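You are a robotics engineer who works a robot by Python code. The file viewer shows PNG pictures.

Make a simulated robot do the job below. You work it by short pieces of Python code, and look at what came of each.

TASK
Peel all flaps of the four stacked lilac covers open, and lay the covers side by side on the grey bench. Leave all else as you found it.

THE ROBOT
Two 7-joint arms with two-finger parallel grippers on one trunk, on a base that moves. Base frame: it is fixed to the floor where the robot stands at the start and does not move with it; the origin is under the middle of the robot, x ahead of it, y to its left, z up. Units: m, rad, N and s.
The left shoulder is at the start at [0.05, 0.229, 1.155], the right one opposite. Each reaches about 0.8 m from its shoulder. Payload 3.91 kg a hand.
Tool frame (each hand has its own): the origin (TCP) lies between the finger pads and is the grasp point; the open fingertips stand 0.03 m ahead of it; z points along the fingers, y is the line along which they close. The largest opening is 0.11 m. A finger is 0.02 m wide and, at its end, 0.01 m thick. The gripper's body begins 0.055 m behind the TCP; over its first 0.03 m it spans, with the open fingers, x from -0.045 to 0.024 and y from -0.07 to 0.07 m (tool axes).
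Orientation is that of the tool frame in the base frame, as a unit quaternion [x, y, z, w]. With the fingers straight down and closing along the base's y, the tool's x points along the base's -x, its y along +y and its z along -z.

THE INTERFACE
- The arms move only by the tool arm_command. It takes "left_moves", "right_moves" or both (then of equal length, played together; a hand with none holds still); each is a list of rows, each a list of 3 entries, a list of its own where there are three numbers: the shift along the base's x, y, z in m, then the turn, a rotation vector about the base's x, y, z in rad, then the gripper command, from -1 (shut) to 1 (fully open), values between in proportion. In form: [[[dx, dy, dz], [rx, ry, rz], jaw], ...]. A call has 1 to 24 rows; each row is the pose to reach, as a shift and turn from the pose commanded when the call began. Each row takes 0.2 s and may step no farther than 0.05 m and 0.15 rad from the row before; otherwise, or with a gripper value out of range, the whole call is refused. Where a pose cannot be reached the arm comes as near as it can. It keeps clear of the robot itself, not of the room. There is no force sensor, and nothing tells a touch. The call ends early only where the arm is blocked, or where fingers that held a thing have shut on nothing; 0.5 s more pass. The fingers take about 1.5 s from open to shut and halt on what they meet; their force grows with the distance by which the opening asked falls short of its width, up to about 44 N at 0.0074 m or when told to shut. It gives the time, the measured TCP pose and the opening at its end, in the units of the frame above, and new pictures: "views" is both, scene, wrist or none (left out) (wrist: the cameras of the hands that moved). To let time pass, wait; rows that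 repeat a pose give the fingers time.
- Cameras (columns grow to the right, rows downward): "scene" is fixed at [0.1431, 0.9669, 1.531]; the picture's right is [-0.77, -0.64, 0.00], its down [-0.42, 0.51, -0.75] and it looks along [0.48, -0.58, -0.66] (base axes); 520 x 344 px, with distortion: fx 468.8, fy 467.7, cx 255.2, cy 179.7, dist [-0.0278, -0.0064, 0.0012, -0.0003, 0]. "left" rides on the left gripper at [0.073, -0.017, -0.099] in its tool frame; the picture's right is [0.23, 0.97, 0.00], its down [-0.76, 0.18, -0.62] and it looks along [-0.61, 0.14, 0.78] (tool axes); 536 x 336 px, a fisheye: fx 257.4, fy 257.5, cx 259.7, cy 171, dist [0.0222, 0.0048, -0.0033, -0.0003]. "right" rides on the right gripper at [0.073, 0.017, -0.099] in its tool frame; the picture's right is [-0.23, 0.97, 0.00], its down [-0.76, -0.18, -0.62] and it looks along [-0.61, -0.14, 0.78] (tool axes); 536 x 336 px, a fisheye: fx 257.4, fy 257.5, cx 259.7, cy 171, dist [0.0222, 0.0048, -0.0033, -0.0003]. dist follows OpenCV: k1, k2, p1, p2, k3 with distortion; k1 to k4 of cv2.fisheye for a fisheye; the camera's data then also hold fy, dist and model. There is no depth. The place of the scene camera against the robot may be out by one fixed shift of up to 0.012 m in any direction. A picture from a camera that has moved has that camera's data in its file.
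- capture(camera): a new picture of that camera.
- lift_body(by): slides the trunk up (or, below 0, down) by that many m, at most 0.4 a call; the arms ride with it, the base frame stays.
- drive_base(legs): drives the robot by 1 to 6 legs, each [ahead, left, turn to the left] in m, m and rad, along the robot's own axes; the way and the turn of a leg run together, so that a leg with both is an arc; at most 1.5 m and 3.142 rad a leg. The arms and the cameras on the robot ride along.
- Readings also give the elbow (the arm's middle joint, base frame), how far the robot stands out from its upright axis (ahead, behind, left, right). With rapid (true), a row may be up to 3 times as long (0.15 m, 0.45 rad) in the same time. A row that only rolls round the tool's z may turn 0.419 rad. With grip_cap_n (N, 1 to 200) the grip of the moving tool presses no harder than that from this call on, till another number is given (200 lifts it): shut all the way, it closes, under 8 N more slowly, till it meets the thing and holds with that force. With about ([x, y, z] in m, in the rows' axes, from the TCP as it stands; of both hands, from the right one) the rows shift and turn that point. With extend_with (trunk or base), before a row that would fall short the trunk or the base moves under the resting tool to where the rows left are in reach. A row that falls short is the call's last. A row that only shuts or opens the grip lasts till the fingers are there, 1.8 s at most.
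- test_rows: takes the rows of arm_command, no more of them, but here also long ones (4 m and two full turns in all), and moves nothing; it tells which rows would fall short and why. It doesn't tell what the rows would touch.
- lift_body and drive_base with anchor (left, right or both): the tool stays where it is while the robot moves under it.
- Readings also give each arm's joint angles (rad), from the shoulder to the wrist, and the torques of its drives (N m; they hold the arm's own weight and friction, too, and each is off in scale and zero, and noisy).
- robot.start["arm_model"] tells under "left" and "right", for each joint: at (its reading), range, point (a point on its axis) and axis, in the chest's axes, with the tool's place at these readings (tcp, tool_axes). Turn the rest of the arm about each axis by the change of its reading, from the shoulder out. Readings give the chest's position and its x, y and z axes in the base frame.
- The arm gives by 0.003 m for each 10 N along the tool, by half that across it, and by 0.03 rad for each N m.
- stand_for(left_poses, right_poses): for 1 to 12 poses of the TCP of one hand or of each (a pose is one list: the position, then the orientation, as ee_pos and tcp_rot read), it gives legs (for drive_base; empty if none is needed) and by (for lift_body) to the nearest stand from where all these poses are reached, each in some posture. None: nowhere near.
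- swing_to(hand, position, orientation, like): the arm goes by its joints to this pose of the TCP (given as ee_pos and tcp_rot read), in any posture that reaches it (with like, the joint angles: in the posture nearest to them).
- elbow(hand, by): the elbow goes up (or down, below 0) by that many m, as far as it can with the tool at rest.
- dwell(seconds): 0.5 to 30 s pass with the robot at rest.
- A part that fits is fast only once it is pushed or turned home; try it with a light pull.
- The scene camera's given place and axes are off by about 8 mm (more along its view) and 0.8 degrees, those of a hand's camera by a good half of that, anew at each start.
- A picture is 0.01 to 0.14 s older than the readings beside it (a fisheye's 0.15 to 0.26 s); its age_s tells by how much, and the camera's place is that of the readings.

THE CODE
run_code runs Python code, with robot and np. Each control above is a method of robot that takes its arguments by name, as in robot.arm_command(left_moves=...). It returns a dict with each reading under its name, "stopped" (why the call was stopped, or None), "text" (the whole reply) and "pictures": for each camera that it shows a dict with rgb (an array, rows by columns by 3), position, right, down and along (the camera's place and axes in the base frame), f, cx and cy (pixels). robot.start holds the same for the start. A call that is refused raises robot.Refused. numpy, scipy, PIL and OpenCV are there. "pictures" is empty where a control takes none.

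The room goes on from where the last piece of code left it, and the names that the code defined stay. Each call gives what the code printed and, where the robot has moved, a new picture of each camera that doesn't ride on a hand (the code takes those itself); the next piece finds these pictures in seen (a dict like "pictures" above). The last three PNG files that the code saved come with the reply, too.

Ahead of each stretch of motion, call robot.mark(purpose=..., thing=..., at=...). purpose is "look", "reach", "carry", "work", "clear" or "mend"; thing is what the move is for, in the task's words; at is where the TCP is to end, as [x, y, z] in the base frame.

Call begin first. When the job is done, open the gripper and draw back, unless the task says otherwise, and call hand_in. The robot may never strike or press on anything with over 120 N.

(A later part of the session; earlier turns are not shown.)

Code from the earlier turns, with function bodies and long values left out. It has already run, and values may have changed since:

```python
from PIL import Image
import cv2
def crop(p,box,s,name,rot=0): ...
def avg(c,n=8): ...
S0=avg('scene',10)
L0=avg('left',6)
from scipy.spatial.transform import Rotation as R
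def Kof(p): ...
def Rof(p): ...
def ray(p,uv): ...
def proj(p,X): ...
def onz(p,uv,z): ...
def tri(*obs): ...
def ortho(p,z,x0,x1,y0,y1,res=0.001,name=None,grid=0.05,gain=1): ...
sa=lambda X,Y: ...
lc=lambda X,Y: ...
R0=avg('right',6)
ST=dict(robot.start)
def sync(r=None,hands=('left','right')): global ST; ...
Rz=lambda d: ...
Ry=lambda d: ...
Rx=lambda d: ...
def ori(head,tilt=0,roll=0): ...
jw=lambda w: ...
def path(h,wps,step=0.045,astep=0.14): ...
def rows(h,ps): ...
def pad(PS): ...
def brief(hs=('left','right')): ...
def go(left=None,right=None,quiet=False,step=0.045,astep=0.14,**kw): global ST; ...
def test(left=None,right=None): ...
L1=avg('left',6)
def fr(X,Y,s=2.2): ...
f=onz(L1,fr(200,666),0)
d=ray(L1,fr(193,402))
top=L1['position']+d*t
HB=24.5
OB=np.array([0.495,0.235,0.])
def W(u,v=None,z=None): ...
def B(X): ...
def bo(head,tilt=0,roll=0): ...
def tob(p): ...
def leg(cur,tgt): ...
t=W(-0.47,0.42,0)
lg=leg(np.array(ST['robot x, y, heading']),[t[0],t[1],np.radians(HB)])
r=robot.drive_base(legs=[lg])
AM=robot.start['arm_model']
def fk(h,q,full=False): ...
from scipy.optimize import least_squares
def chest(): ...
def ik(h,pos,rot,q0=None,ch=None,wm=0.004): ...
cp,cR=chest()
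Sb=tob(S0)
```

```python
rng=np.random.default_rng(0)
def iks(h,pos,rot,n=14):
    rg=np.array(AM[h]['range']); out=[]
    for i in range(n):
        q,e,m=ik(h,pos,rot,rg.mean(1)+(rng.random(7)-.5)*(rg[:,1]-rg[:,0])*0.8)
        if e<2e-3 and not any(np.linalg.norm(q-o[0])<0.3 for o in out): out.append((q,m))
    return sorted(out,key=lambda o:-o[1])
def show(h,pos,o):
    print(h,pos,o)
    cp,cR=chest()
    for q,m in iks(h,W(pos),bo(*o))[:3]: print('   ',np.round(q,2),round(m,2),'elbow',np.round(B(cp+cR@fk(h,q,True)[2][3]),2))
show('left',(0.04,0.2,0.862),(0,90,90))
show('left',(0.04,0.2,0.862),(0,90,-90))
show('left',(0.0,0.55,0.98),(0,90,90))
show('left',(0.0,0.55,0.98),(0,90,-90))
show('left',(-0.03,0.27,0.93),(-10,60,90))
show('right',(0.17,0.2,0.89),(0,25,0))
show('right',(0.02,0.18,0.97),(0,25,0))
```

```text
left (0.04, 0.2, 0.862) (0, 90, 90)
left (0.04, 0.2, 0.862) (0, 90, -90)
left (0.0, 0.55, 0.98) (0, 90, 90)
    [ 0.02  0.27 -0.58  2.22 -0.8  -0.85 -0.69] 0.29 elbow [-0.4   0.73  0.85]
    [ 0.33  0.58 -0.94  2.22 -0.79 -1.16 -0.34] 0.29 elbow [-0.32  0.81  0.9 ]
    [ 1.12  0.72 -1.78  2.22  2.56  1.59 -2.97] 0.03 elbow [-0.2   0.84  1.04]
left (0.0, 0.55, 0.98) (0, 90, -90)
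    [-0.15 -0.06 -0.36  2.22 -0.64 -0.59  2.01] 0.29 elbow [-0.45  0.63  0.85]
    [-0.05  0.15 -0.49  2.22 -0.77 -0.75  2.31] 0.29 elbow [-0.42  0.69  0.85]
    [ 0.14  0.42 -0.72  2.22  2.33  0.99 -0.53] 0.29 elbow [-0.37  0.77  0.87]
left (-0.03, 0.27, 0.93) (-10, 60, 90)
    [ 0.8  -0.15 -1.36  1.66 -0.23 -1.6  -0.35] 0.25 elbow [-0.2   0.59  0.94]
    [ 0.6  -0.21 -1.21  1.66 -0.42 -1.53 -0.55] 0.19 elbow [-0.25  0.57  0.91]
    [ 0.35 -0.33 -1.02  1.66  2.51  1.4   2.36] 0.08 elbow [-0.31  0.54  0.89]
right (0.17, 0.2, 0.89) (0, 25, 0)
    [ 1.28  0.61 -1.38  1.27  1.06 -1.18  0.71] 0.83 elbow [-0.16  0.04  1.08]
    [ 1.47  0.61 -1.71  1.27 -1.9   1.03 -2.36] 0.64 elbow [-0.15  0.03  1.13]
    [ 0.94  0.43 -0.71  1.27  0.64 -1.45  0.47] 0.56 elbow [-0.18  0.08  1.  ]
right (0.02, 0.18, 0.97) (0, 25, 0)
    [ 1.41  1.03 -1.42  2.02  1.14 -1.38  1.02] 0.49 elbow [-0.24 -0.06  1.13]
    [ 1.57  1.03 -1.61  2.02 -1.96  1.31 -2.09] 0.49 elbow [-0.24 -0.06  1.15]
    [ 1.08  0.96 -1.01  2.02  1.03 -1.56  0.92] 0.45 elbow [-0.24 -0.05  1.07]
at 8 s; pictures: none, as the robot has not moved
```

```python
show('left',(0.04,0.42,0.93),(-45,30,0))
show('left',(0.10,0.55,0.88),(0,10,0))
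show('right',(0.15,0.2,0.89),(0,40,-90))
show('right',(0.15,0.2,0.89),(0,40,90))
show('right',(0.0,0.48,0.87),(0,90,90))
show('right',(0.0,0.45,0.87),(45,90,90))
test(left=[(W(0.04,0.42,0.93),bo(-45,30,0))],right=[(W(0.08,0.19,0.95),bo(0,25,0))])
```

```text
left (0.04, 0.42, 0.93) (-45, 30, 0)
    [ 1.21  0.41 -1.31  1.71  1.03 -1.24  0.46] 0.76 elbow [-0.15  0.76  1.06]
    [ 1.6   0.42 -1.79  1.71 -1.88  0.91 -2.51] 0.49 elbow [-0.13  0.76  1.16]
left (0.1, 0.55, 0.88) (0, 10, 0)
    [ 1.49  0.43 -1.73  1.33 -1.74  1.26 -2.21] 0.75 elbow [-0.13  0.77  1.13]
    [ 1.39  0.44 -1.56  1.33  1.29 -1.36  0.91] 0.65 elbow [-0.14  0.77  1.1 ]
    [ 1.06  0.35 -1.02  1.33  0.89 -1.64  0.76] 0.37 elbow [-0.16  0.75  1.02]
right (0.15, 0.2, 0.89) (0, 40, -90)
    [ 1.11  0.74 -1.27  1.56  0.69 -1.08 -0.64] 0.93 elbow [-0.2   0.    1.05]
    [ 0.81  0.6  -0.8   1.56  0.52 -1.24 -0.89] 0.77 elbow [-0.22  0.03  0.98]
    [ 1.03  0.72 -1.15  1.56 -2.49  1.12  2.45] 0.37 elbow [-0.2   0.01  1.03]
right (0.15, 0.2, 0.89) (0, 40, 90)
    [ 0.81  0.6  -0.81  1.56  0.52 -1.23  2.26] 0.75 elbow [-0.22  0.03  0.98]
    [ 0.6   0.3  -0.34  1.56  0.25 -1.37  1.9 ] 0.63 elbow [-0.23  0.11  0.92]
    [ 1.37  0.76 -1.65  1.56 -2.35  0.94 -0.47] 0.51 elbow [-0.18 -0.    1.1 ]
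right (0.0, 0.48, 0.87) (0, 90, 90)
    [ 0.24 -0.01 -1.06  1.56  1.83  1.08 -0.13] 0.39 elbow [-0.34  0.22  0.86]
    [ 0.89  0.08 -1.82  1.56 -0.67 -1.66 -2.89] 0.11 elbow [-0.18  0.19  0.96]
    [-0.15 -0.38 -0.57  1.56  1.27  0.54 -0.11] 0.02 elbow [-0.44  0.32  0.87]
right (0.0, 0.45, 0.87) (45, 90, 90)
    [ 0.5   0.53 -1.21  1.76  1.95  0.34  0.29] 0.75 elbow [-0.28  0.05  0.91]
    [ 0.14  0.3  -0.71  1.76  0.71 -0.11  1.18] 0.7 elbow [-0.36  0.12  0.86]
    [ 0.11  0.26 -0.67  1.76 -2.22  0.14 -2.21] 0.64 elbow [-0.37  0.13  0.85]
left hand would fall short: row 1, 2, 3 (row 1: joint 4 at its end (1 is at the shoulder); short by 0.035 m and 0.105 rad; another posture of the arm reaches the last pose; with extend_with the robot looks for a place from which the rows are in reach)
at 8 s; pictures: scene
```

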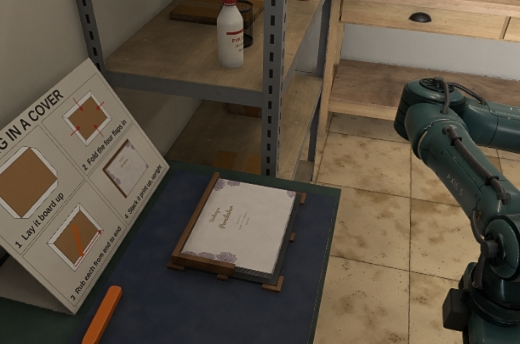

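```python
robot.mark(purpose='reach',thing='stacked lilac covers',at=W(0.11,0.19,0.95).tolist())
go(right=[(W(0.11,0.19,0.95),bo(0,25,0))])
robot.mark(purpose='reach',thing='stacked lilac covers',at=W(0.04,0.42,0.96).tolist())
try:
    r=robot.swing_to(hand='left',position=W(0.04,0.42,0.96).tolist(),orientation=bo(-45,25,0).as_quat().tolist(),like=[1.21,0.41,-1.31,1.71,1.03,-1.24,0.46]); sync(r); print(r['stopped']); brief()
except robot.Refused as e: print(e)
L2=tob(avg('left',6)); R2=tob(avg('right',6))
crop(L2,(0,0,536,336),2.2,'a.png',180);crop(R2,(0,0,536,336),2.2,'b.png',180)
```

```text
right [0.5162, 0.4533, 0.9489] err mm [-0.1 -0.2 -1.1] deg [-0.1  0.  -0.1] w 0.11 
   q [1.468, 0.812, -1.527, 1.62, 1.169, -1.251, 0.873] tau [14.29, -0.16, 7.27, 0.32, -0.36, 0.01, 0.08] elb [0.3281, 0.1445, 1.1314]
None
left [0.3572, 0.6333, 0.96] err mm [0. 0. 0.] deg [0. 0. 0.] w 0.11 
   q [1.299, 0.37, -1.297, 1.665, 1.143, -1.368, 0.447] tau [13.0, 0.5, 6.14, 1.31, -0.24, 0.34, 0.02] elb [0.0615, 0.8574, 1.0799]
right [0.516, 0.4535, 0.949] err mm [0. 0. 0.] deg [0. 0. 0.] w 0.11 
   q [1.489, 0.812, -1.555, 1.621, 1.182, -1.239, 0.881] tau [13.6, 0.04, 7.19, -0.28, -0.24, 0.1, 0.03] elb [0.3313, 0.1458, 1.1344]
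at 16 s; pictures: scene, a.png, b.png
```

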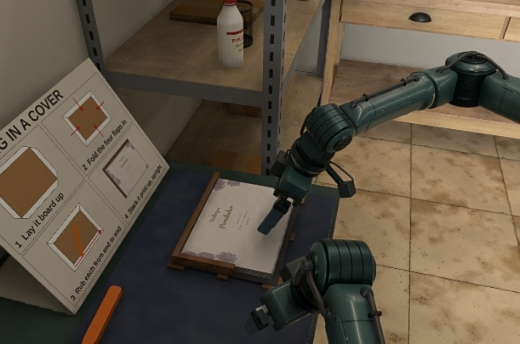

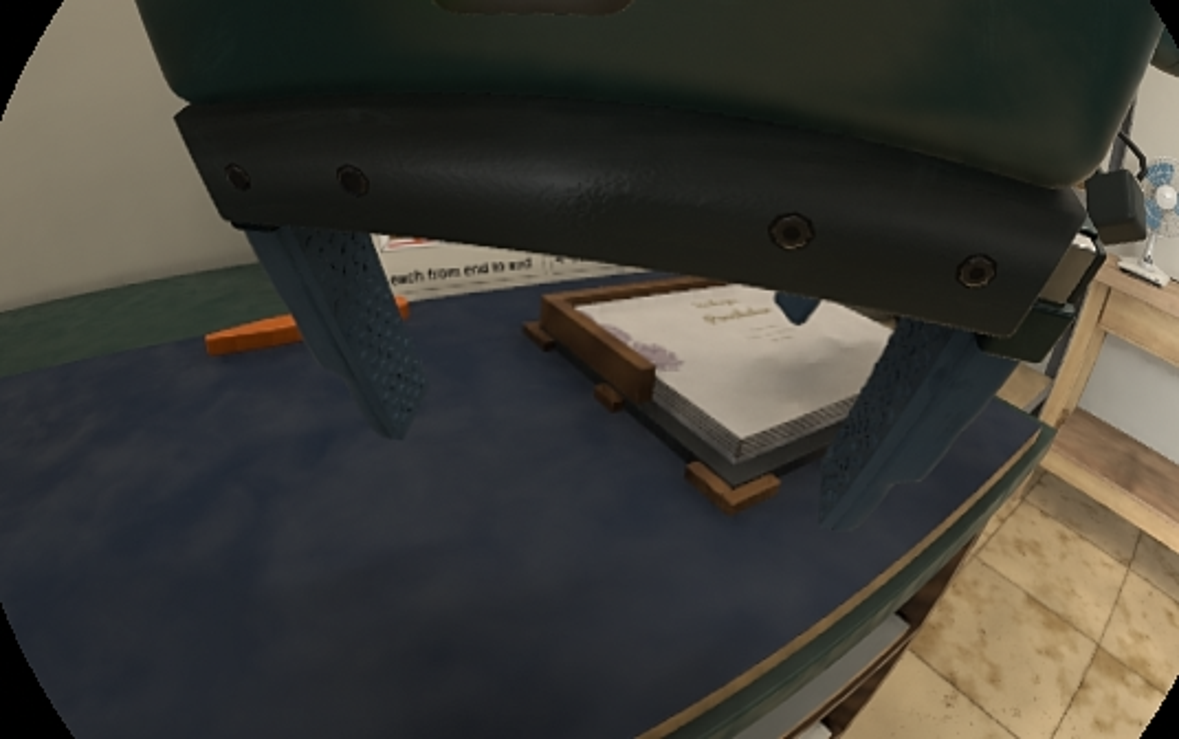

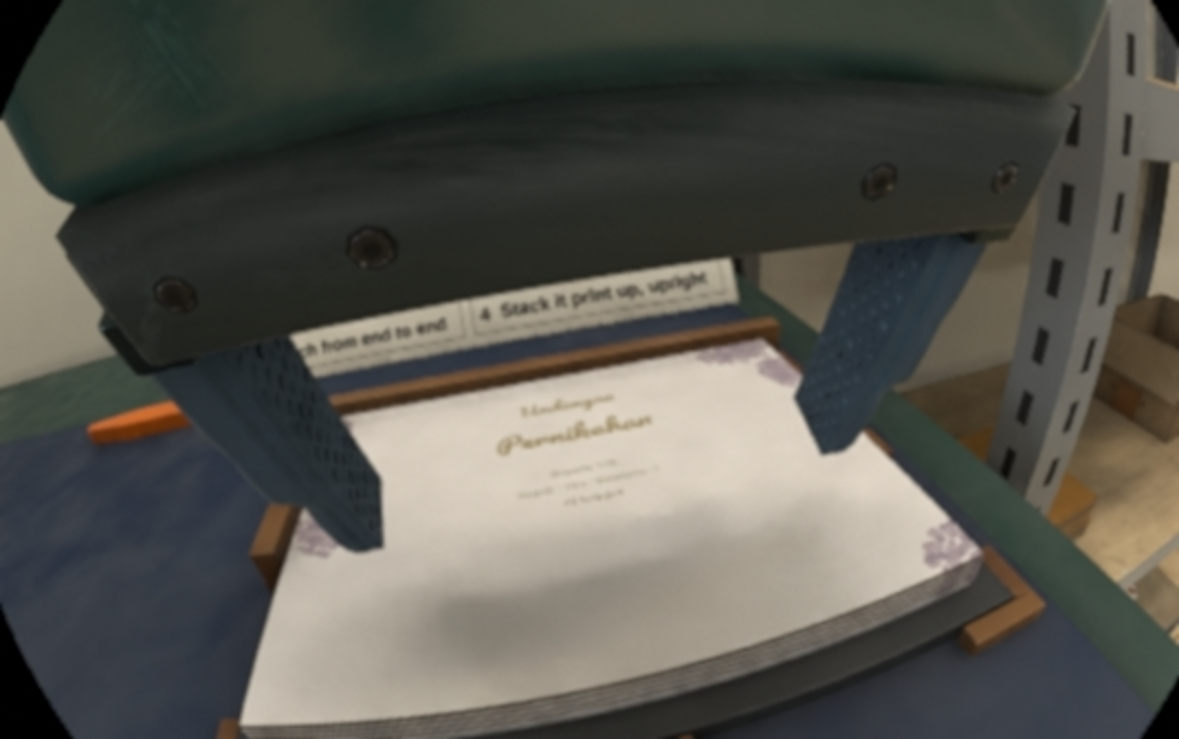

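```python
def zoom(p,box,s,name=None,gain=1.4,tick=10):
    # box in upright (180-rotated for hand cams) pixel coords
    rgb=p['rgb'][::-1,::-1] if p['model']=='fisheye' else p['rgb']
    x0,y0,x1,y1=box
    im=cv2.resize(np.ascontiguousarray(rgb[y0:y1,x0:x1]),None,fx=s,fy=s,interpolation=cv2.INTER_CUBIC)
    im=np.clip(255*(im/255.)**0.75*gain/1.2,0,255).astype(np.uint8)
    for x in range(-(-x0//tick)*tick,x1,tick):
        c=int((x-x0)*s); cv2.line(im,(c,0),(c,5),(255,255,0)); cv2.putText(im,str(x),(c-10,16),0,0.38,(255,255,0))
    for y in range(-(-y0//tick)*tick,y1,tick):
        c=int((y-y0)*s); cv2.line(im,(0,c),(5,c),(255,255,0)); cv2.putText(im,str(y),(7,c+4),0,0.38,(255,255,0))
    if name: Image.fromarray(im).save(name)
    if p['model']=='fisheye': return lambda X,Y:(536-(x0+X/s)-.5,336-(y0+Y/s)-.5)
    return lambda X,Y:(x0+X/s-.5,y0+Y/s-.5)
za=zoom(L2,(230,115,400,245),6,'a.png')
zb=zoom(R2,(340,135,490,305),5,'b.png',1.2)
zc=zoom(R2,(80,170,200,336),5,'c.png',1.2)
```

```text
at 16 s; pictures: a.png, b.png, c.png
```

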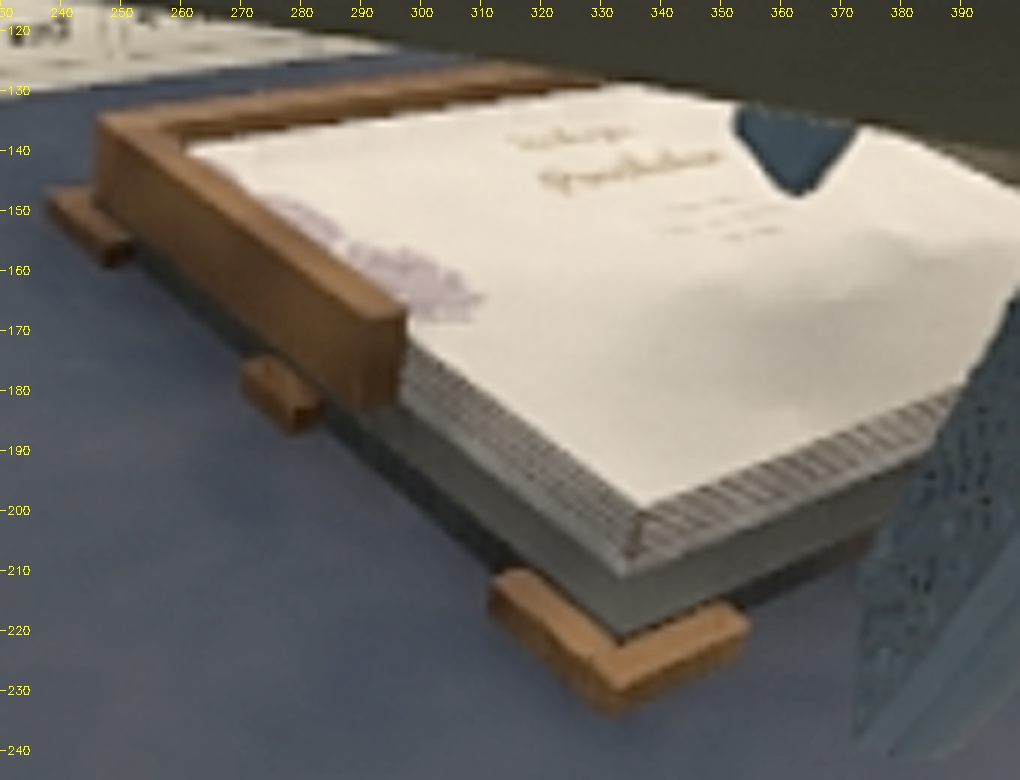

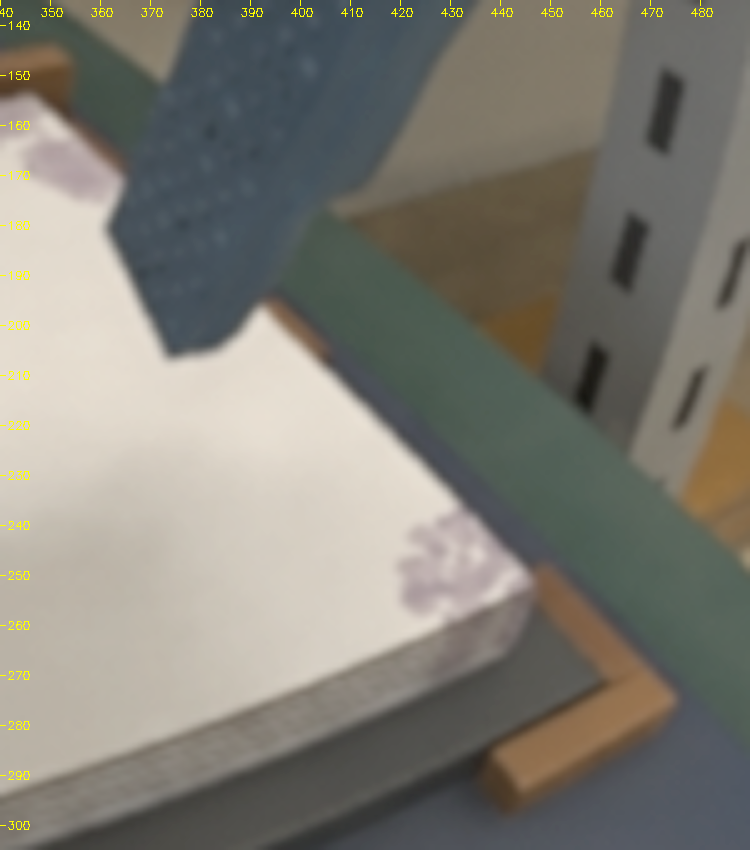

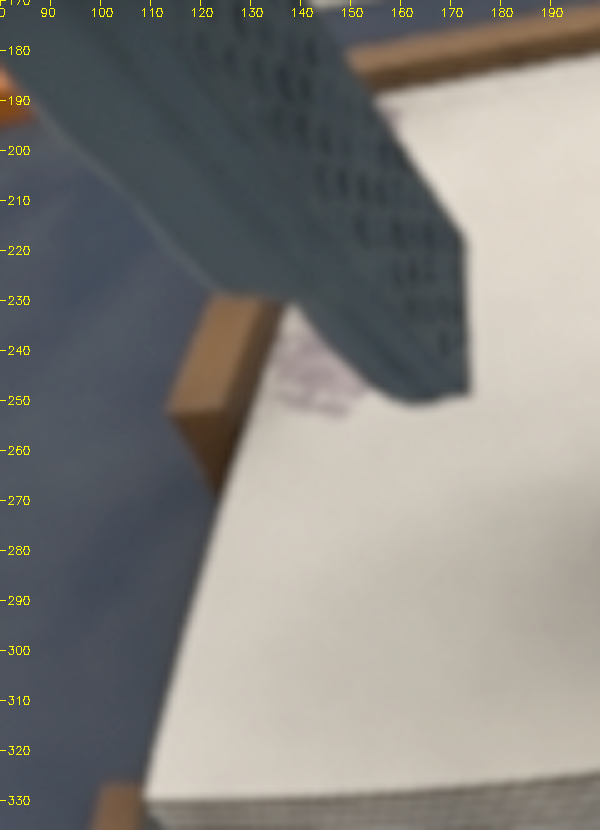

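```python
zd=zoom(L1,(140,140,220,215),8,'a.png',1.3)
ze=zoom(L1,(350,180,430,255),8,'b.png',1.3)
S2=tob(avg('scene',8))
zf=zoom(S2,(160,160,320,340),5,'c.png',1.4)
```

```text
at 16 s; pictures: a.png, b.png, c.png
```

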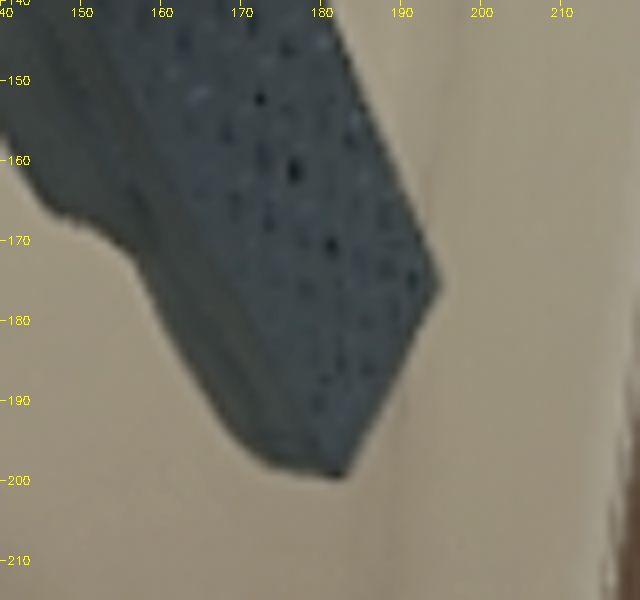

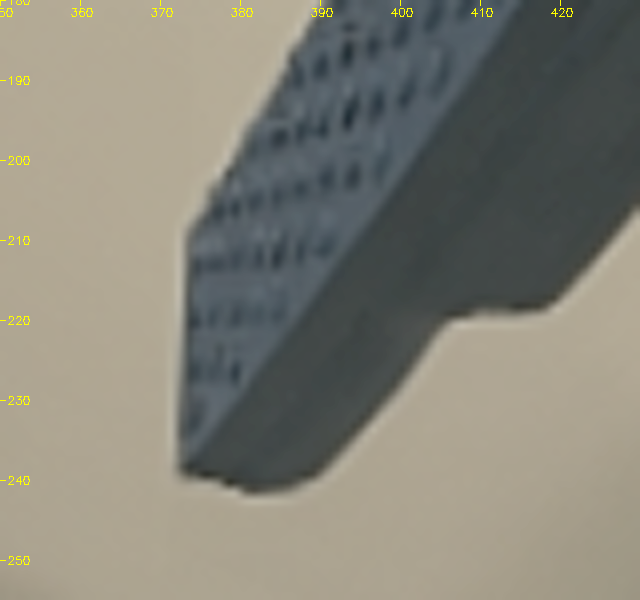

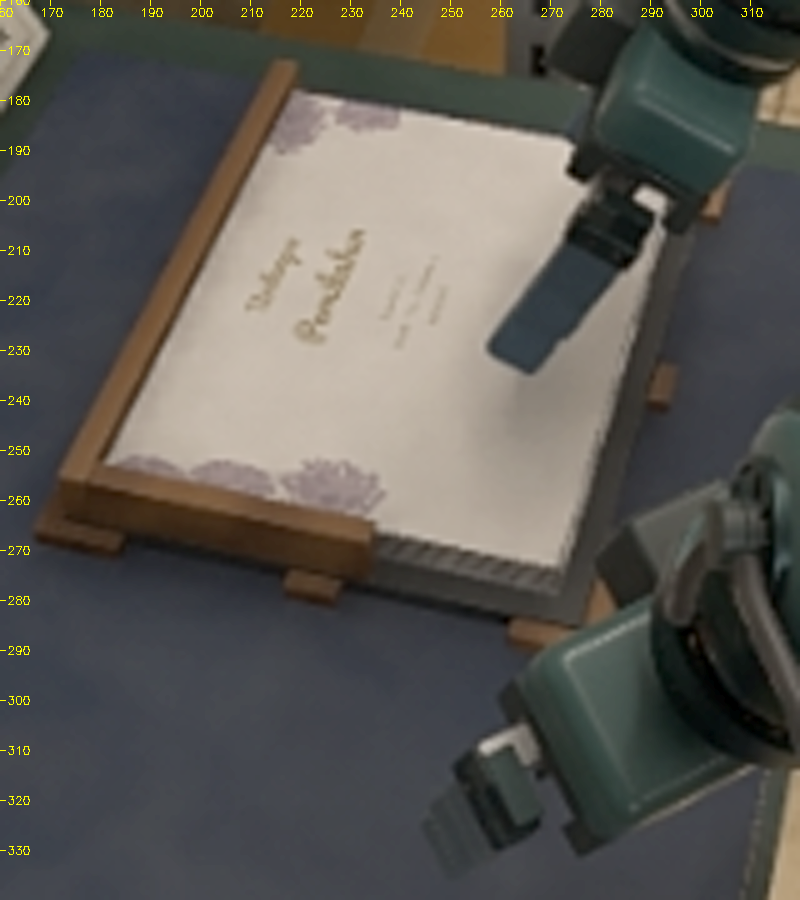

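```python
def corr(p,c):
    q=dict(p); Rm=Rof(p); q['position']=p['position']+Rm@c[:3]; Rn=Rm@R.from_rotvec(c[3:]).as_matrix()
    q['right'],q['down'],q['along']=Rn.T; return q
def pose(h,st=None):
    st=st or ST; return B(st[h+'_ee_pos']),Rz(-HB)*R.from_quat(st[h+'_tcp_rot'])
def tp(h,x,st=None):
    p,q=pose(h,st); return p+q.apply(x)
L0b=tob(L0); L1b=tob(L1); R0b=tob(R0)
known=[('left',L2,zd(346,479),tp('left',[.01,.055,.03])),('left',L2,zd(444,285),tp('left',[-.01,.055,.03])),
('left',L2,ze(177,472),tp('left',[.01,-.055,.03])),('left',L2,ze(187,232),tp('left',[-.01,-.055,.03])),
('right',R2,zc(472,396),tp('right',[.01,.055,.03])),('right',R2,zc(467,238),tp('right',[-.01,.055,.03])),
('right',R2,zb(167,358),tp('right',[.01,-.055,.03])),('right',R2,zb(105,229),tp('right',[-.01,-.055,.03])),
('scene',S2,zf(509,363),tp('right',[0,.063,.03]))]
for c,p,uv,X in known: print(c,np.round(proj(p,X)-uv,1))
pts={'FL':[('left',L2,za(646,503)),('right',R2,zc(144,799)),('scene',S2,zf(560,567))],
'FR':[('right',R2,zb(533,580)),('scene',Sb,sa(876,190))],
'BR':[('right',R2,zb(33,93)),('scene',S2,zf(299,90))],
'fo':[('left',L2,za(365,320)),('right',R2,zc(167,412)),('scene',S2,zf(371,540))],
'fi':[('left',L2,za(407,310)),('right',R2,zc(224,407)),('scene',S2,zf(375,522))],
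'bFR':[('right',R2,zb(678,699)),('scene',Sb,sa(938,200)),('left',L0b,lc(922,382))],
'bFL':[('left',L2,za(615,688)),('scene',Sb,sa(783,780))],
'tab':[('left',L2,fr(1057,430)),('left',L0b,lc(1054,484)),('scene',Sb,(340.8,188.8))],
'fe':[('right',R2,zb(72,57)),('scene',S2,zf(299,61))],
'tip':[('left',L2,fr(206,336)),('right',R2,fr(88,428)),('left',L1b,fr(793,673))],
'card':[('right',R2,fr(739,302)),('scene',Sb,(169.3,166.3))],
}
names=list(pts); ci={'left':0,'right':6,'scene':12}
x0=np.r_[np.zeros(18),np.concatenate([tri(*[(p,uv) for c,p,uv in pts[n]])[0] for n in names])]
def res(x):
    o=[]; X={n:x[18+3*i:21+3*i] for i,n in enumerate(names)}
    for c,p,uv,Xk in known: o+=list((proj(corr(p,x[ci[c]:ci[c]+6]),Xk)-uv)/0.6)
    for n in names:
        for c,p,uv in pts[n]: o+=list((proj(corr(p,x[ci[c]:ci[c]+6]),X[n])-uv)/0.6)
    o+=list(x[:18]/np.array(([.003]*3+[.005]*3)*2+[.009]*3+[.009]*3))
    o+=[(X['FL'][2]-X['FR'][2])/2e-4,(X['FL'][2]-X['BR'][2])/2e-4,(X['bFL'][2]-X['bFR'][2])/2e-4,(X['fo'][2]-X['fi'][2])/2e-4,(X['fo'][2]-X['fe'][2])/2e-4]
    return np.array(o)
s=least_squares(res,x0,loss='soft_l1'); print(s.cost, np.round(s.fun,1))
COR={c:s.x[i:i+6] for c,i in ci.items()}; print(COR)
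for i,n in enumerate(names): print(n,x0[18+3*i:21+3*i],s.x[18+3*i:21+3*i])
```

```text
left [-3.   3.4]
left [-3.2  4.5]
left [3.  4.7]
left [3.1 4.7]
right [-10.9  15.2]
right [-10.4  14.2]
right [ 2.7 11.7]
right [ 3.2 11.4]
scene [-0.4 -8.5]
35.87981846475774 [ -0.2  -0.7  -1.2   2.8   0.4  -1.6   0.4   0.7  -0.4  -0.5  -0.4   2.5  -0.   -1.6   2.1   2.    0.8  -0.1   0.3  -0.1   0.   -0.2  -0.3  -0.8
  -0.1  -0.   -0.3   0.3   0.1   0.2   0.3  -0.   -0.1   0.3  -0.3  -0.5  -0.6   1.    0.1   0.3   0.2   0.2   0.6  -0.4  -0.   -0.3  -0.1  -0.4
   0.1   0.5  -0.6  -0.   -1.2   0.7   1.2   0.2   0.2  -0.4   1.1  -0.8  -0.1  -0.   -0.1   0.2   0.8   0.1   0.5   0.   -3.5 -11.7  -0.1   0.2
  -0.    0.3  -0.3   0.7   1.7   0.3   0.9  -0.   -0.9   1.7   3.6  -0.9   0.5  -0.3  -0.8  -0.6  -1.1   1.4   0.7  -0.3  -0.    0.1   0.    0.2
  -0. ]
{'left': array([-0.0009,  0.002 ,  0.0052,  0.0017,  0.0047, -0.0002]), 'right': array([-0.0026,  0.0052,  0.0109, -0.0043,  0.0023, -0.0015]), 'scene': array([-0.0071, -0.0054, -0.0095,  0.0125,  0.0061, -0.0029])}
FL [0.0848 0.3119 0.8753] [0.0918 0.3028 0.8773]
FR [0.0929 0.0673 0.8503] [0.0924 0.0801 0.8773]
BR [0.2587 0.0832 0.8664] [0.2616 0.079  0.8773]
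fo [0.1511 0.3231 0.8809] [0.1583 0.3149 0.8823]
fi [0.1521 0.3131 0.8799] [0.1585 0.3046 0.8823]
bFR [0.0691 0.0589 0.8498] [0.0724 0.0582 0.8594]
bFL [0.0641 0.3368 0.8653] [0.0721 0.3228 0.8594]
tab [-0.0039  0.0046  0.835 ] [-0.0005 -0.      0.839 ]
fe [0.2619 0.0712 0.8726] [0.2661 0.0663 0.8823]
tip [0.3269 0.5413 0.8707] [0.3349 0.5386 0.8657]
card [0.4017 0.0333 0.8278] [0.406 0.028 0.838]
at 16 s; pictures: none, as the robot has not moved
```

```python
def pic(c,n=4): return corr(tob(avg(c,n)),COR[c])
def jac(h,q):
    p0,R0_=fk(h,q); J=np.zeros((6,7))
    for i in range(7):
        d=np.array(q,float); d[i]+=1e-5; p,Rm=fk(h,d); J[:3,i]=(p-p0)/1e-5; J[3:,i]=R.from_matrix(Rm@np.linalg.inv(R0_)).as_rotvec()/1e-5
    return J
def tau(h): return np.array(ST[h+'_joint torques'])
def force(h,t0):
    J=jac(h,ST[h+'_joint angles'])[:3]; w=np.array([1,1,1.5,1.5,3,3,3.])
    F=np.linalg.lstsq(J.T*w[:,None],-(tau(h)-t0)*w,rcond=None)[0]
    return Rz(-HB).apply(chest()[1]@F)
robot.mark(purpose='reach',thing='top lilac cover',at=W(0.187,0.191,0.9075).tolist())
go(right=[(W(0.187,0.191,0.925),None),(W(0.187,0.191,0.9135),None,None,0.008)])
t0=tau('right'); 
for z in (0.9105,0.9085,0.9065,0.9045):
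    go(right=[(W(0.187,0.191,z),None)],quiet=True)
    F=force('right',t0); print(z,pose('right')[0],F,tau('right'))
    if F[2]>3: break
L3=pic('left'); zoom(L3,(230,100,430,245),5,'a.png')
print(robot.capture(camera='left').keys())
```

```text
right [0.5865, 0.4869, 0.9129] err mm [ 0.5  0.5 -0.6] deg [ 0.   0.  -0.1] w 0.11 
   q [1.422, 0.588, -1.529, 1.169, 1.211, -1.129, 0.661] tau [16.3, -0.61, 6.29, 0.48, -0.35, 0.24, 0.1] elb [0.3407, 0.2118, 1.1145]
0.9105 [0.1892 0.1913 0.911 ] [-0.4144  0.2782  0.2484] [16.17 -0.35  6.37  0.1  -0.28  0.27  0.07]
0.9085 [0.1887 0.1905 0.9102] [0.0261 0.184  0.446 ] [15.55 -0.44  6.59  0.17 -0.26  0.17  0.05]
0.9065 [0.1886 0.1905 0.9102] [-0.5759 -0.5597  2.9464] [14.04 -0.74  6.05  0.29 -0.07  0.21  0.05]
0.9045 [0.1886 0.1906 0.91  ] [-1.785  -0.2928  6.8309] [12.45 -0.82  4.61 -0.35  0.07  0.09  0.04]
dict_keys(['stopped', 'text', 'taken', 'pictures'])
at 18 s; pictures: scene, a.png
```

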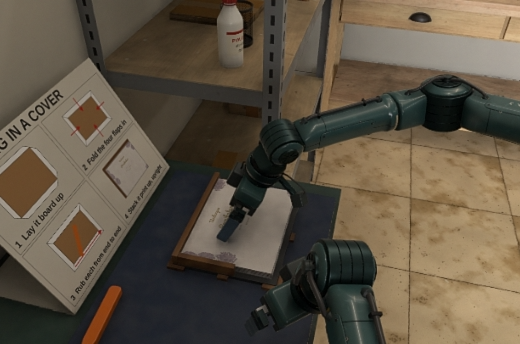

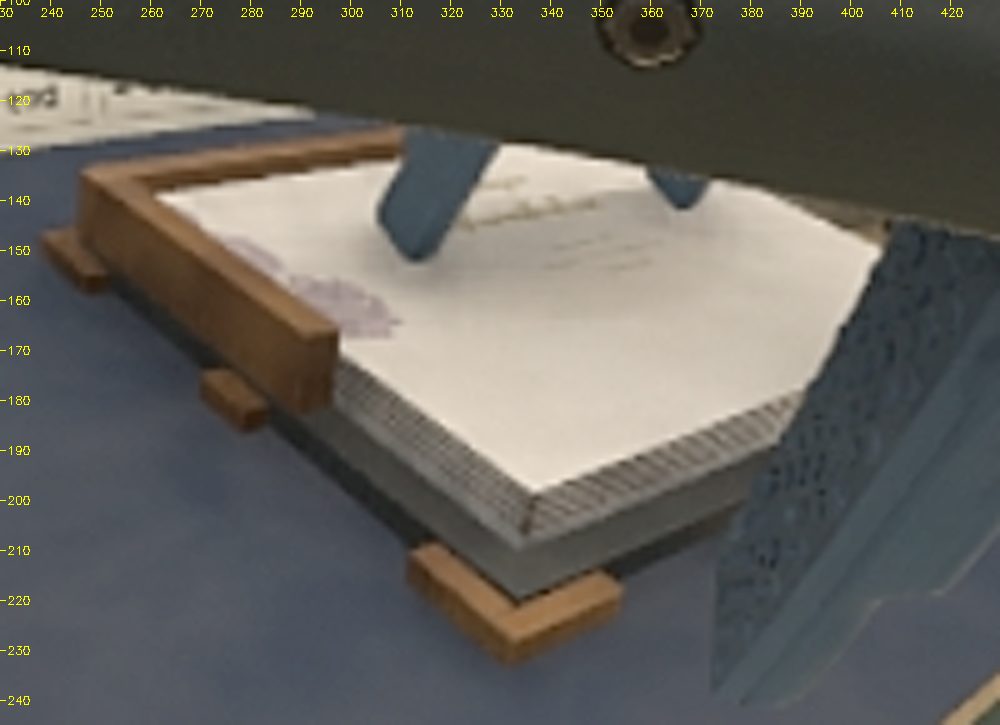

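```python
robot.mark(purpose='work',thing='top lilac cover',at=W(0.115,0.191,0.9068).tolist())
go(right=[(W(0.157,0.191,0.9068),None,None,0.01)],quiet=True); print(pose('right')[0],force('right',t0))
L3=pic('left'); z3=zoom(L3,(230,100,450,265),5,'a.png')
```

```text
[0.1603 0.192  0.9085] [2.1331 0.8343 2.9279]
at 20 s; pictures: scene, a.png
```

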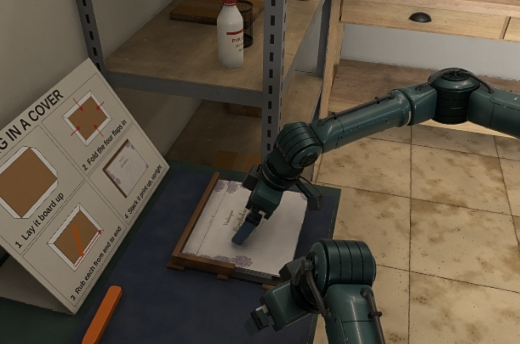

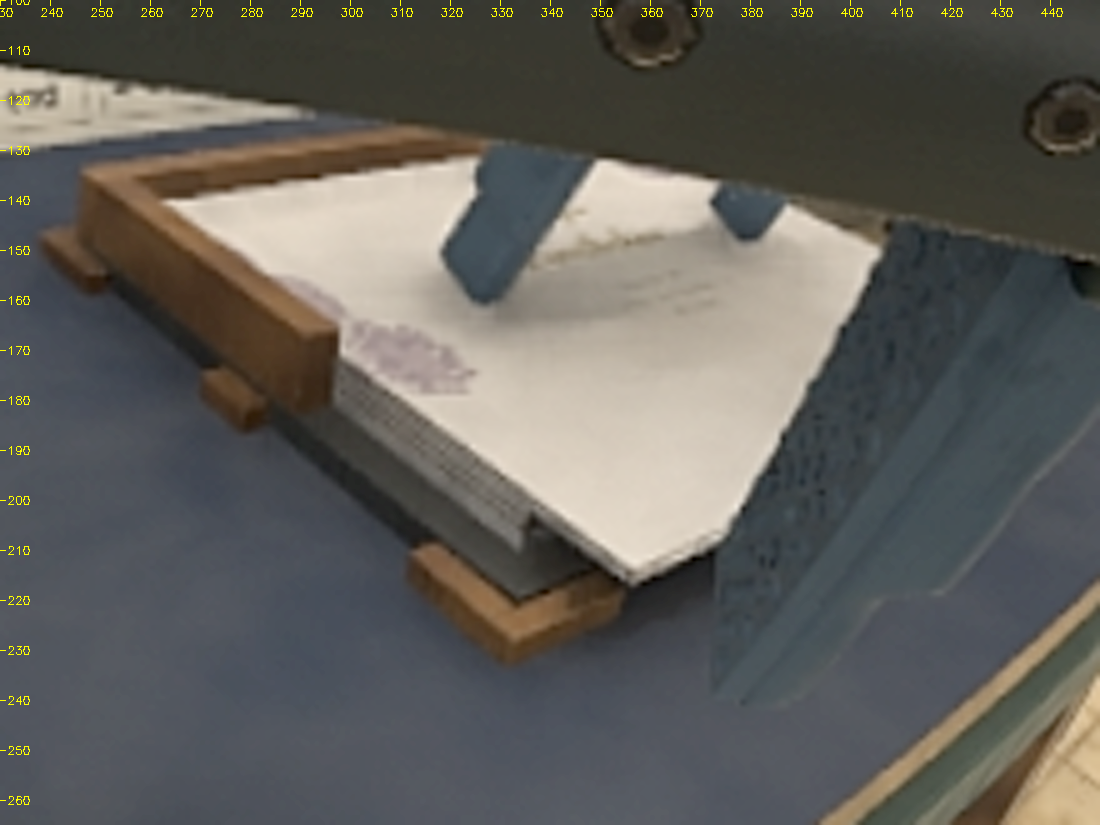

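```python
go(right=[(W(0.118,0.191,0.9065),None,None,0.015)],quiet=True); print(pose('right')[0],force('right',t0))
L3=pic('left'); S3=pic('scene'); R3=pic('right')
def onplane(p,uv,P0,n):
    d=ray(p,uv); return p['position']+d*np.dot(P0-p['position'],n)/np.dot(d,n)
p,q=pose('left')
for uv in [ze(177,472),ze(262,492),ze(320,475),ze(445,322),ze(553,303),ze(640,208),fr(1020,360)]:
    print(q.inv().apply(onplane(L3,uv,p+q.apply([.01,0,0]),q.apply([1,0,0]))-p))
L2c=corr(L2,COR['left']); R2c=corr(R2,COR['right'])
def zat(p,uv,X):
    d=ray(p,uv); t=np.dot((X-p['position'])[:2],d[:2])/np.dot(d[:2],d[:2]); return (p['position']+d*t)
print('bracket bottom',zat(L2c,za(612,715),np.array([.0721,.3228,0])),'stack bottom',zat(L2c,za(632,558),np.array([.0918,.3028,0])),zat(L2c,za(625,577),np.array([.0918,.3028,0])))
print('mat edge',onz(L2c,fr(1039,419),.853),onz(L2c,fr(636,738),.853),onz(L2c,fr(860,585),.853))
zoom(S3,(160,160,320,340),5,'a.png',1.3); zoom(R3,(0,0,536,336),2,'b.png',1.1,50)
```

```text
[0.1186 0.1909 0.9104] [1.7847 1.1152 3.9722]
[ 0.01   -0.0546  0.029 ]
[ 0.01   -0.0612  0.0301]
[ 0.01   -0.0639  0.0261]
[ 0.01   -0.0631  0.0035]
[ 0.01   -0.0683 -0.0005]
[ 0.01   -0.0683 -0.0113]
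[ 0.01   -0.0677 -0.0397]
bracket bottom [0.0717 0.3225 0.8536] stack bottom [0.0916 0.3026 0.8657] [0.0918 0.3028 0.8615]
mat edge [0.012  0.0352 0.853 ] [0.008  0.4187 0.853 ] [0.0096 0.3034 0.853 ]
at 21 s; pictures: scene, a.png, b.png
```

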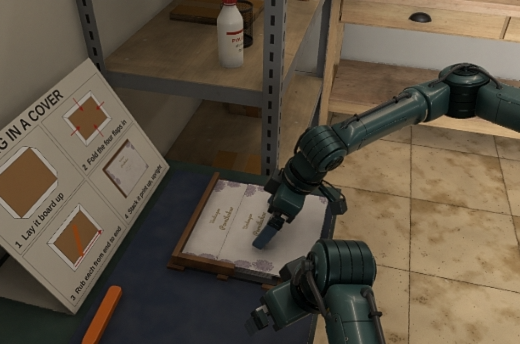

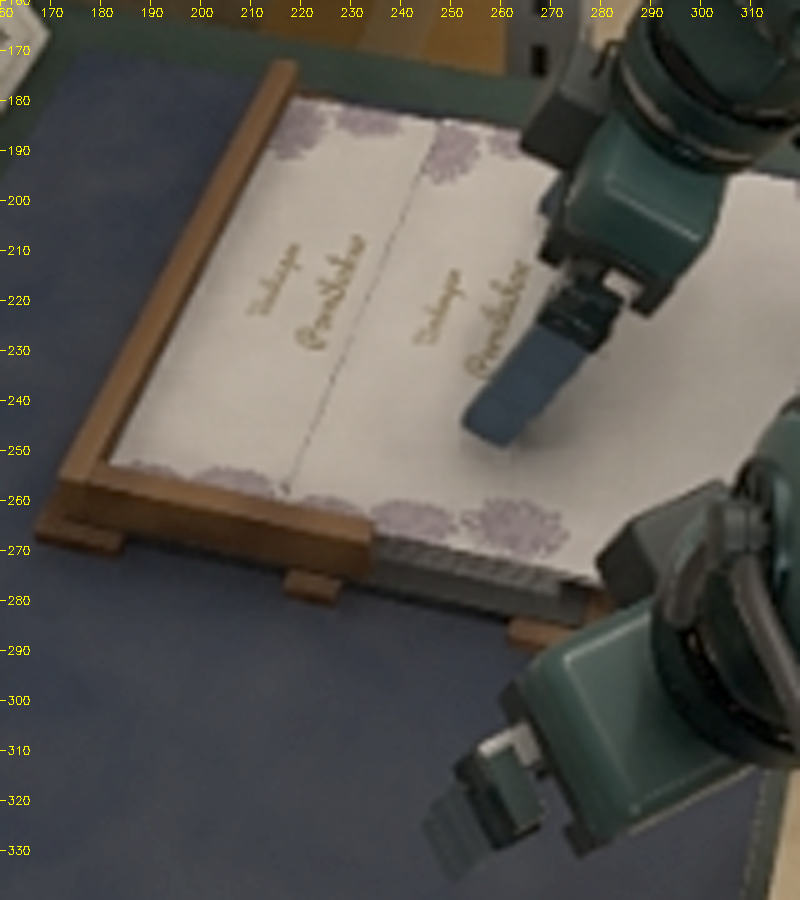

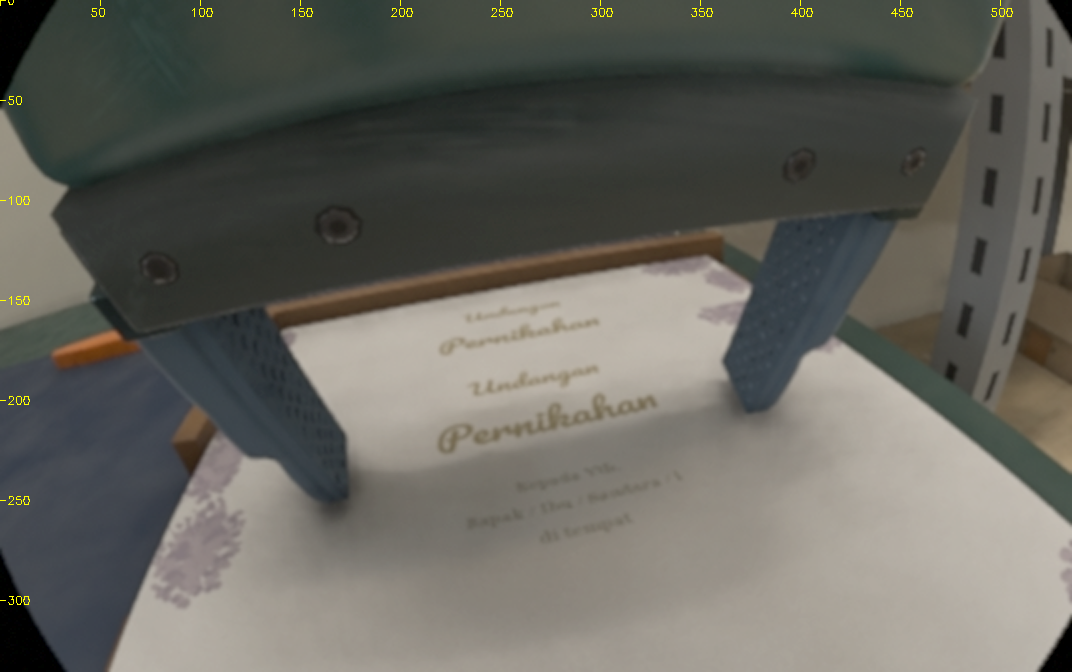

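```python
wp=[(W(0.105,0.191,0.94),None,1.0),(W(-0.02,0.191,0.925),bo(0,80,-80),jw(0.016)),(W(-0.022,0.191,0.880),bo(0,88,-90))]
test(right=wp+[(W(0.03,0.191,0.88),None)])
robot.mark(purpose='reach',thing='top lilac cover',at=W(0.03,0.191,0.879).tolist())
go(right=wp)
L3=pic('left'); R3=pic('right')
zoom(L3,(0,0,536,336),2,'a.png',1.2,50); zr=zoom(R3,(0,0,536,336),2,'b.png',1.2,50)
```

```text
every row is in reach
right [0.3968, 0.4006, 0.8811] err mm [1.  0.9 1.1] deg [-0.3 -0.2 -0. ] w 0.0156 
   q [1.161, 0.956, -2.166, 2.105, -0.819, -1.484, 0.583] tau [9.05, 1.69, 4.64, 2.25, -0.97, -0.55, 0.07] elb [0.2925, 0.0884, 1.0693]
at 24 s; pictures: scene, a.png, b.png
```

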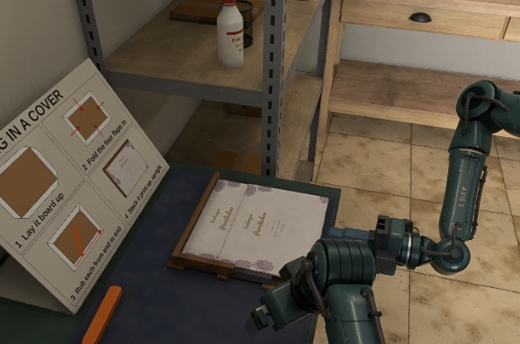

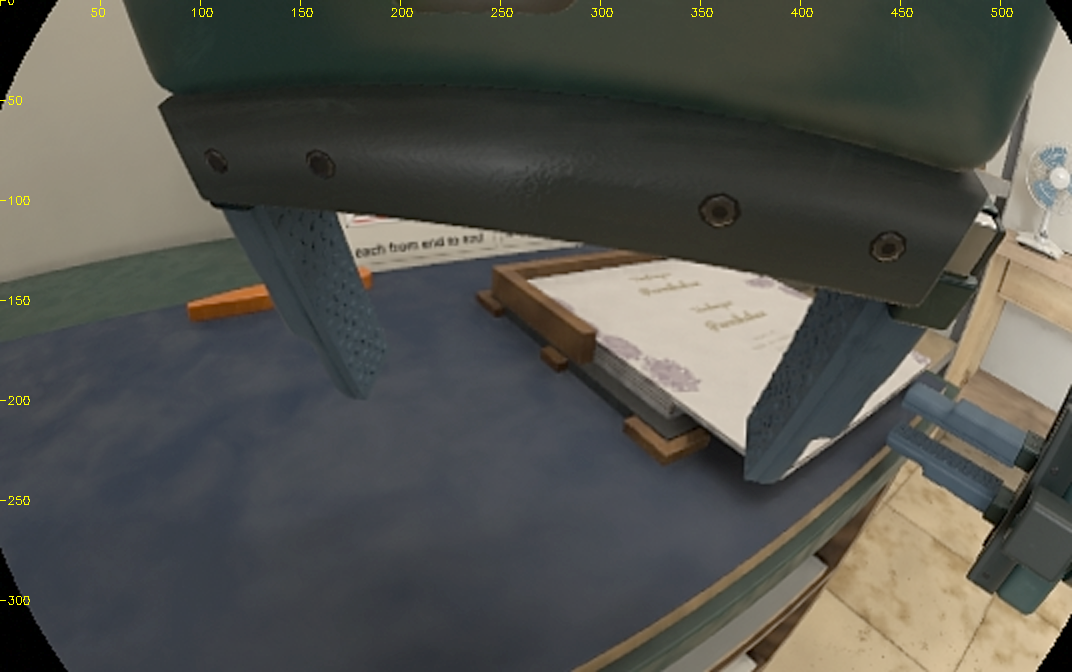

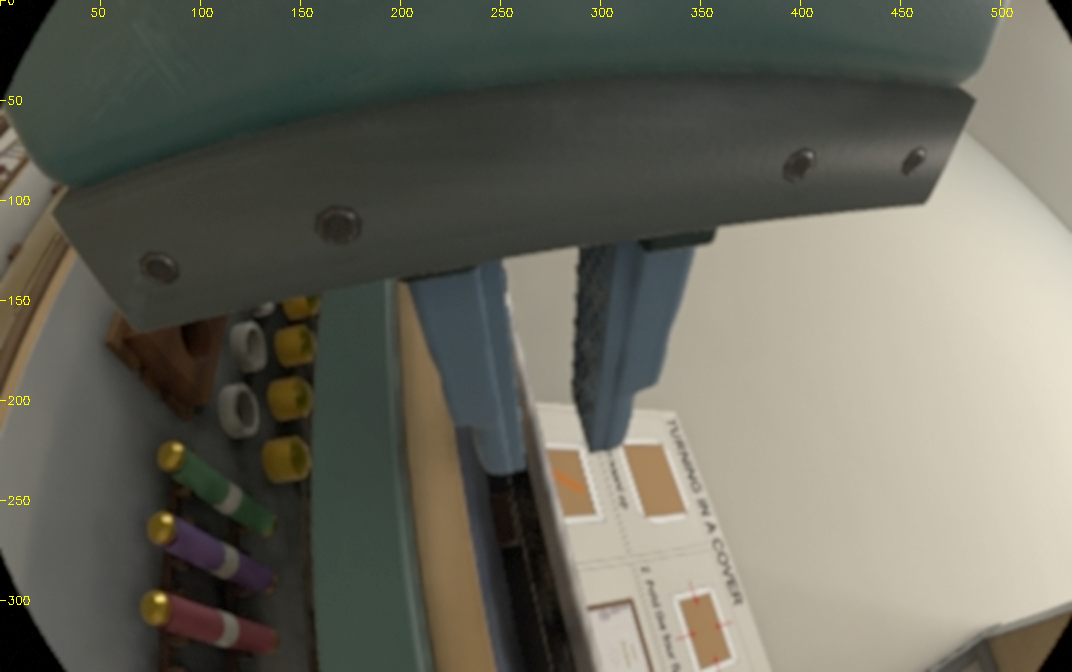

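```python
go(right=[(W(0.03,0.191,0.879),None,None,0.02),(W(0.03,0.191,0.877),bo(0,90,-90),-1),(None,None,-1)],grip_cap_n=30)
robot.mark(purpose='carry',thing='top lilac cover',at=W(0.0,0.20,1.0).tolist())
go(right=[(W(0.02,0.188,0.91),None,None,0.02)])
L3=pic('left'); R3=pic('right')
zoom(L3,(0,0,536,336),2,'a.png',1.2,50); zr=zoom(R3,(0,0,536,336),2,'b.png',1.2,50)
test(right=[(W(0.0,0.2,1.0),None),(None,bo(0,90,-180)),(None,bo(0,90,-270)),(W(0.0,0.3,0.9),None),(W(-0.02,0.52,0.87),None)])
```

```text
right [0.4445, 0.4208, 0.8776] err mm [ 1.4 -0.4  0.6] deg [ 0.1 -0.   0.1] w 0.0022 
   q [1.169, 0.894, -2.094, 1.932, -0.791, -1.379, 0.646] tau [10.08, 1.26, 4.54, 1.81, -0.56, -0.57, -0.02] elb [0.3014, 0.11, 1.0616]
right [0.4354, 0.415, 0.912] err mm [0.2 0.6 2. ] deg [-0.2  0.2  0.2] w 0.0022 
   q [1.241, 0.967, -2.103, 2.061, -0.752, -1.379, 0.581] tau [10.23, 0.98, 5.88, 1.62, -1.06, -0.77, 0.06] elb [0.298, 0.0915, 1.082]
right hand would fall short: row 9 (row 9: the arm would meet the robot's body; short by 0.028 m and 0.0 rad; the last pose is in reach with the trunk moved by -0.05 m; with extend_with the robot looks for a place from which the rows are in reach)
at 27 s; pictures: scene, a.png, b.png
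```

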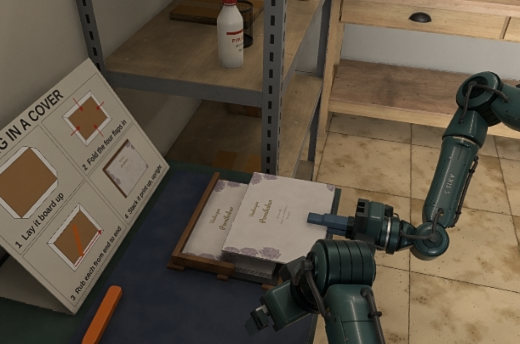

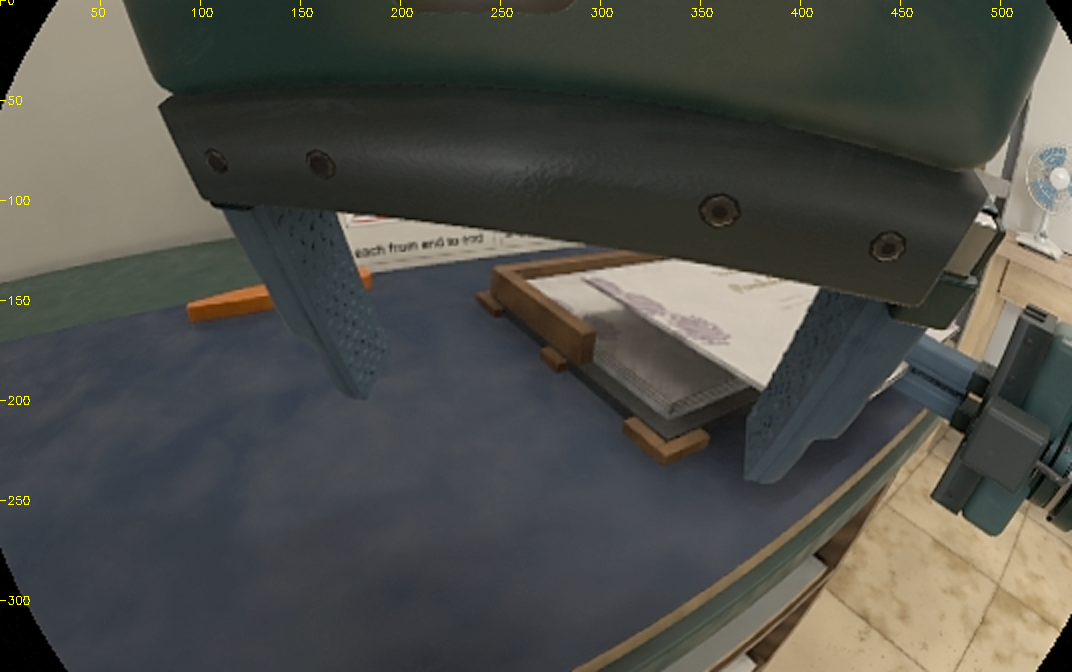

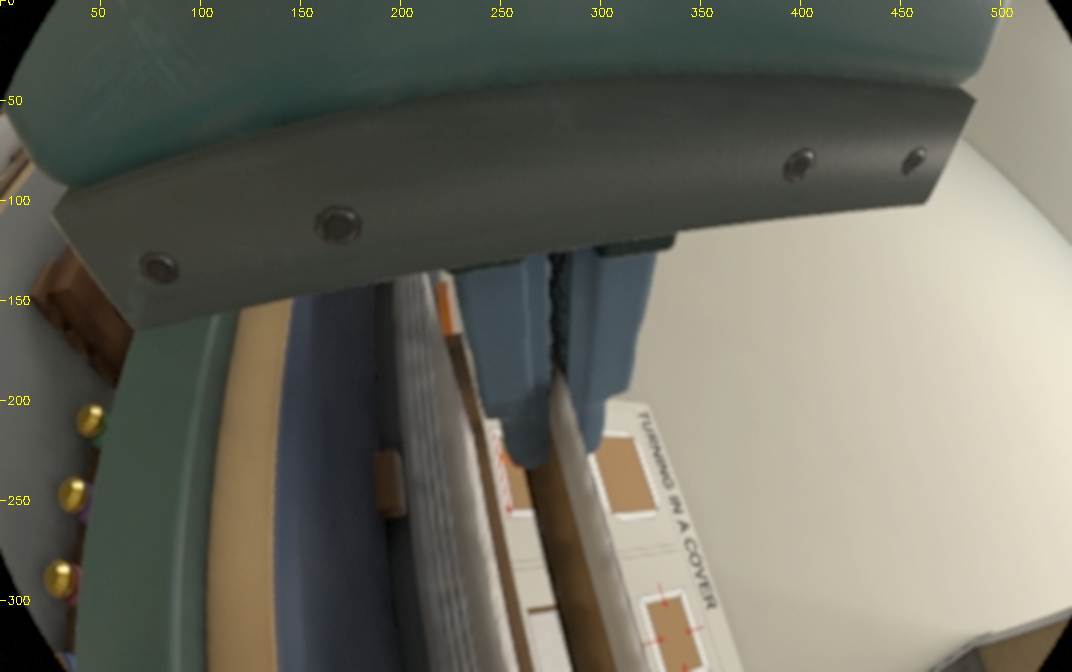

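```python
test(right=[(W(0.0,0.2,1.0),None),(None,bo(0,90,-180)),(None,bo(0,90,-270)),(W(-0.03,0.47,0.9),None),(W(-0.036,0.47,0.857),None)])
show('right',(-0.036,0.47,0.857),(0,90,90))
show('left',(0.11,0.47,0.887),(0,-2,90))
show('left',(0.11,0.47,0.887),(0,-2,-90))
show('left',(0.03,0.36,0.887),(0,10,0))
```

```text
right hand would fall short: row 9 (row 9: the arm would meet the robot's body; short by 0.009 m and 0.0 rad; the last pose is in reach with the trunk moved by -0.05 m; with extend_with the robot looks for a place from which the rows are in reach)
right (-0.036, 0.47, 0.857) (0, 90, 90)
    [ 0.23  0.07 -1.18  1.63  1.84  1.2  -0.08] 0.48 elbow [-0.34  0.19  0.85]
    [ 0.06 -0.01 -1.    1.63  1.69  1.01 -0.12] 0.39 elbow [-0.39  0.22  0.85]
    [ 0.72  0.13 -1.73  1.63 -0.85 -1.65 -2.98] 0.02 elbow [-0.21  0.18  0.92]
left (0.11, 0.47, 0.887) (0, -2, 90)
    [ 1.43  0.08 -1.58  0.84  1.51 -1.49 -0.81] 0.48 elbow [-0.11  0.66  1.11]
    [ 1.49  0.08 -1.72  0.84 -1.5   1.43  2.33] 0.48 elbow [-0.11  0.66  1.13]
    [ 0.99 -0.4   0.08  0.84  2.85  1.88  1.78] 0.0 elbow [-0.17  0.54  1.01]
left (0.11, 0.47, 0.887) (0, -2, -90)
    [ 1.41  0.08 -1.53  0.84  1.46 -1.51  2.33] 0.48 elbow [-0.11  0.66  1.11]
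left (0.03, 0.36, 0.887) (0, 10, 0)
    [ 1.42  0.   -1.63  1.26  1.28 -1.41  1.28] 0.41 elbow [-0.11  0.64  1.11]
    [ 1.51 -0.01 -1.75  1.26 -1.74  1.33 -1.84] 0.4 elbow [-0.11  0.63  1.13]
    [ 1.01 -0.09 -1.04  1.26  0.67 -1.78  1.04] 0.23 elbow [-0.15  0.61  1.  ]
at 27 s; pictures: scene
```

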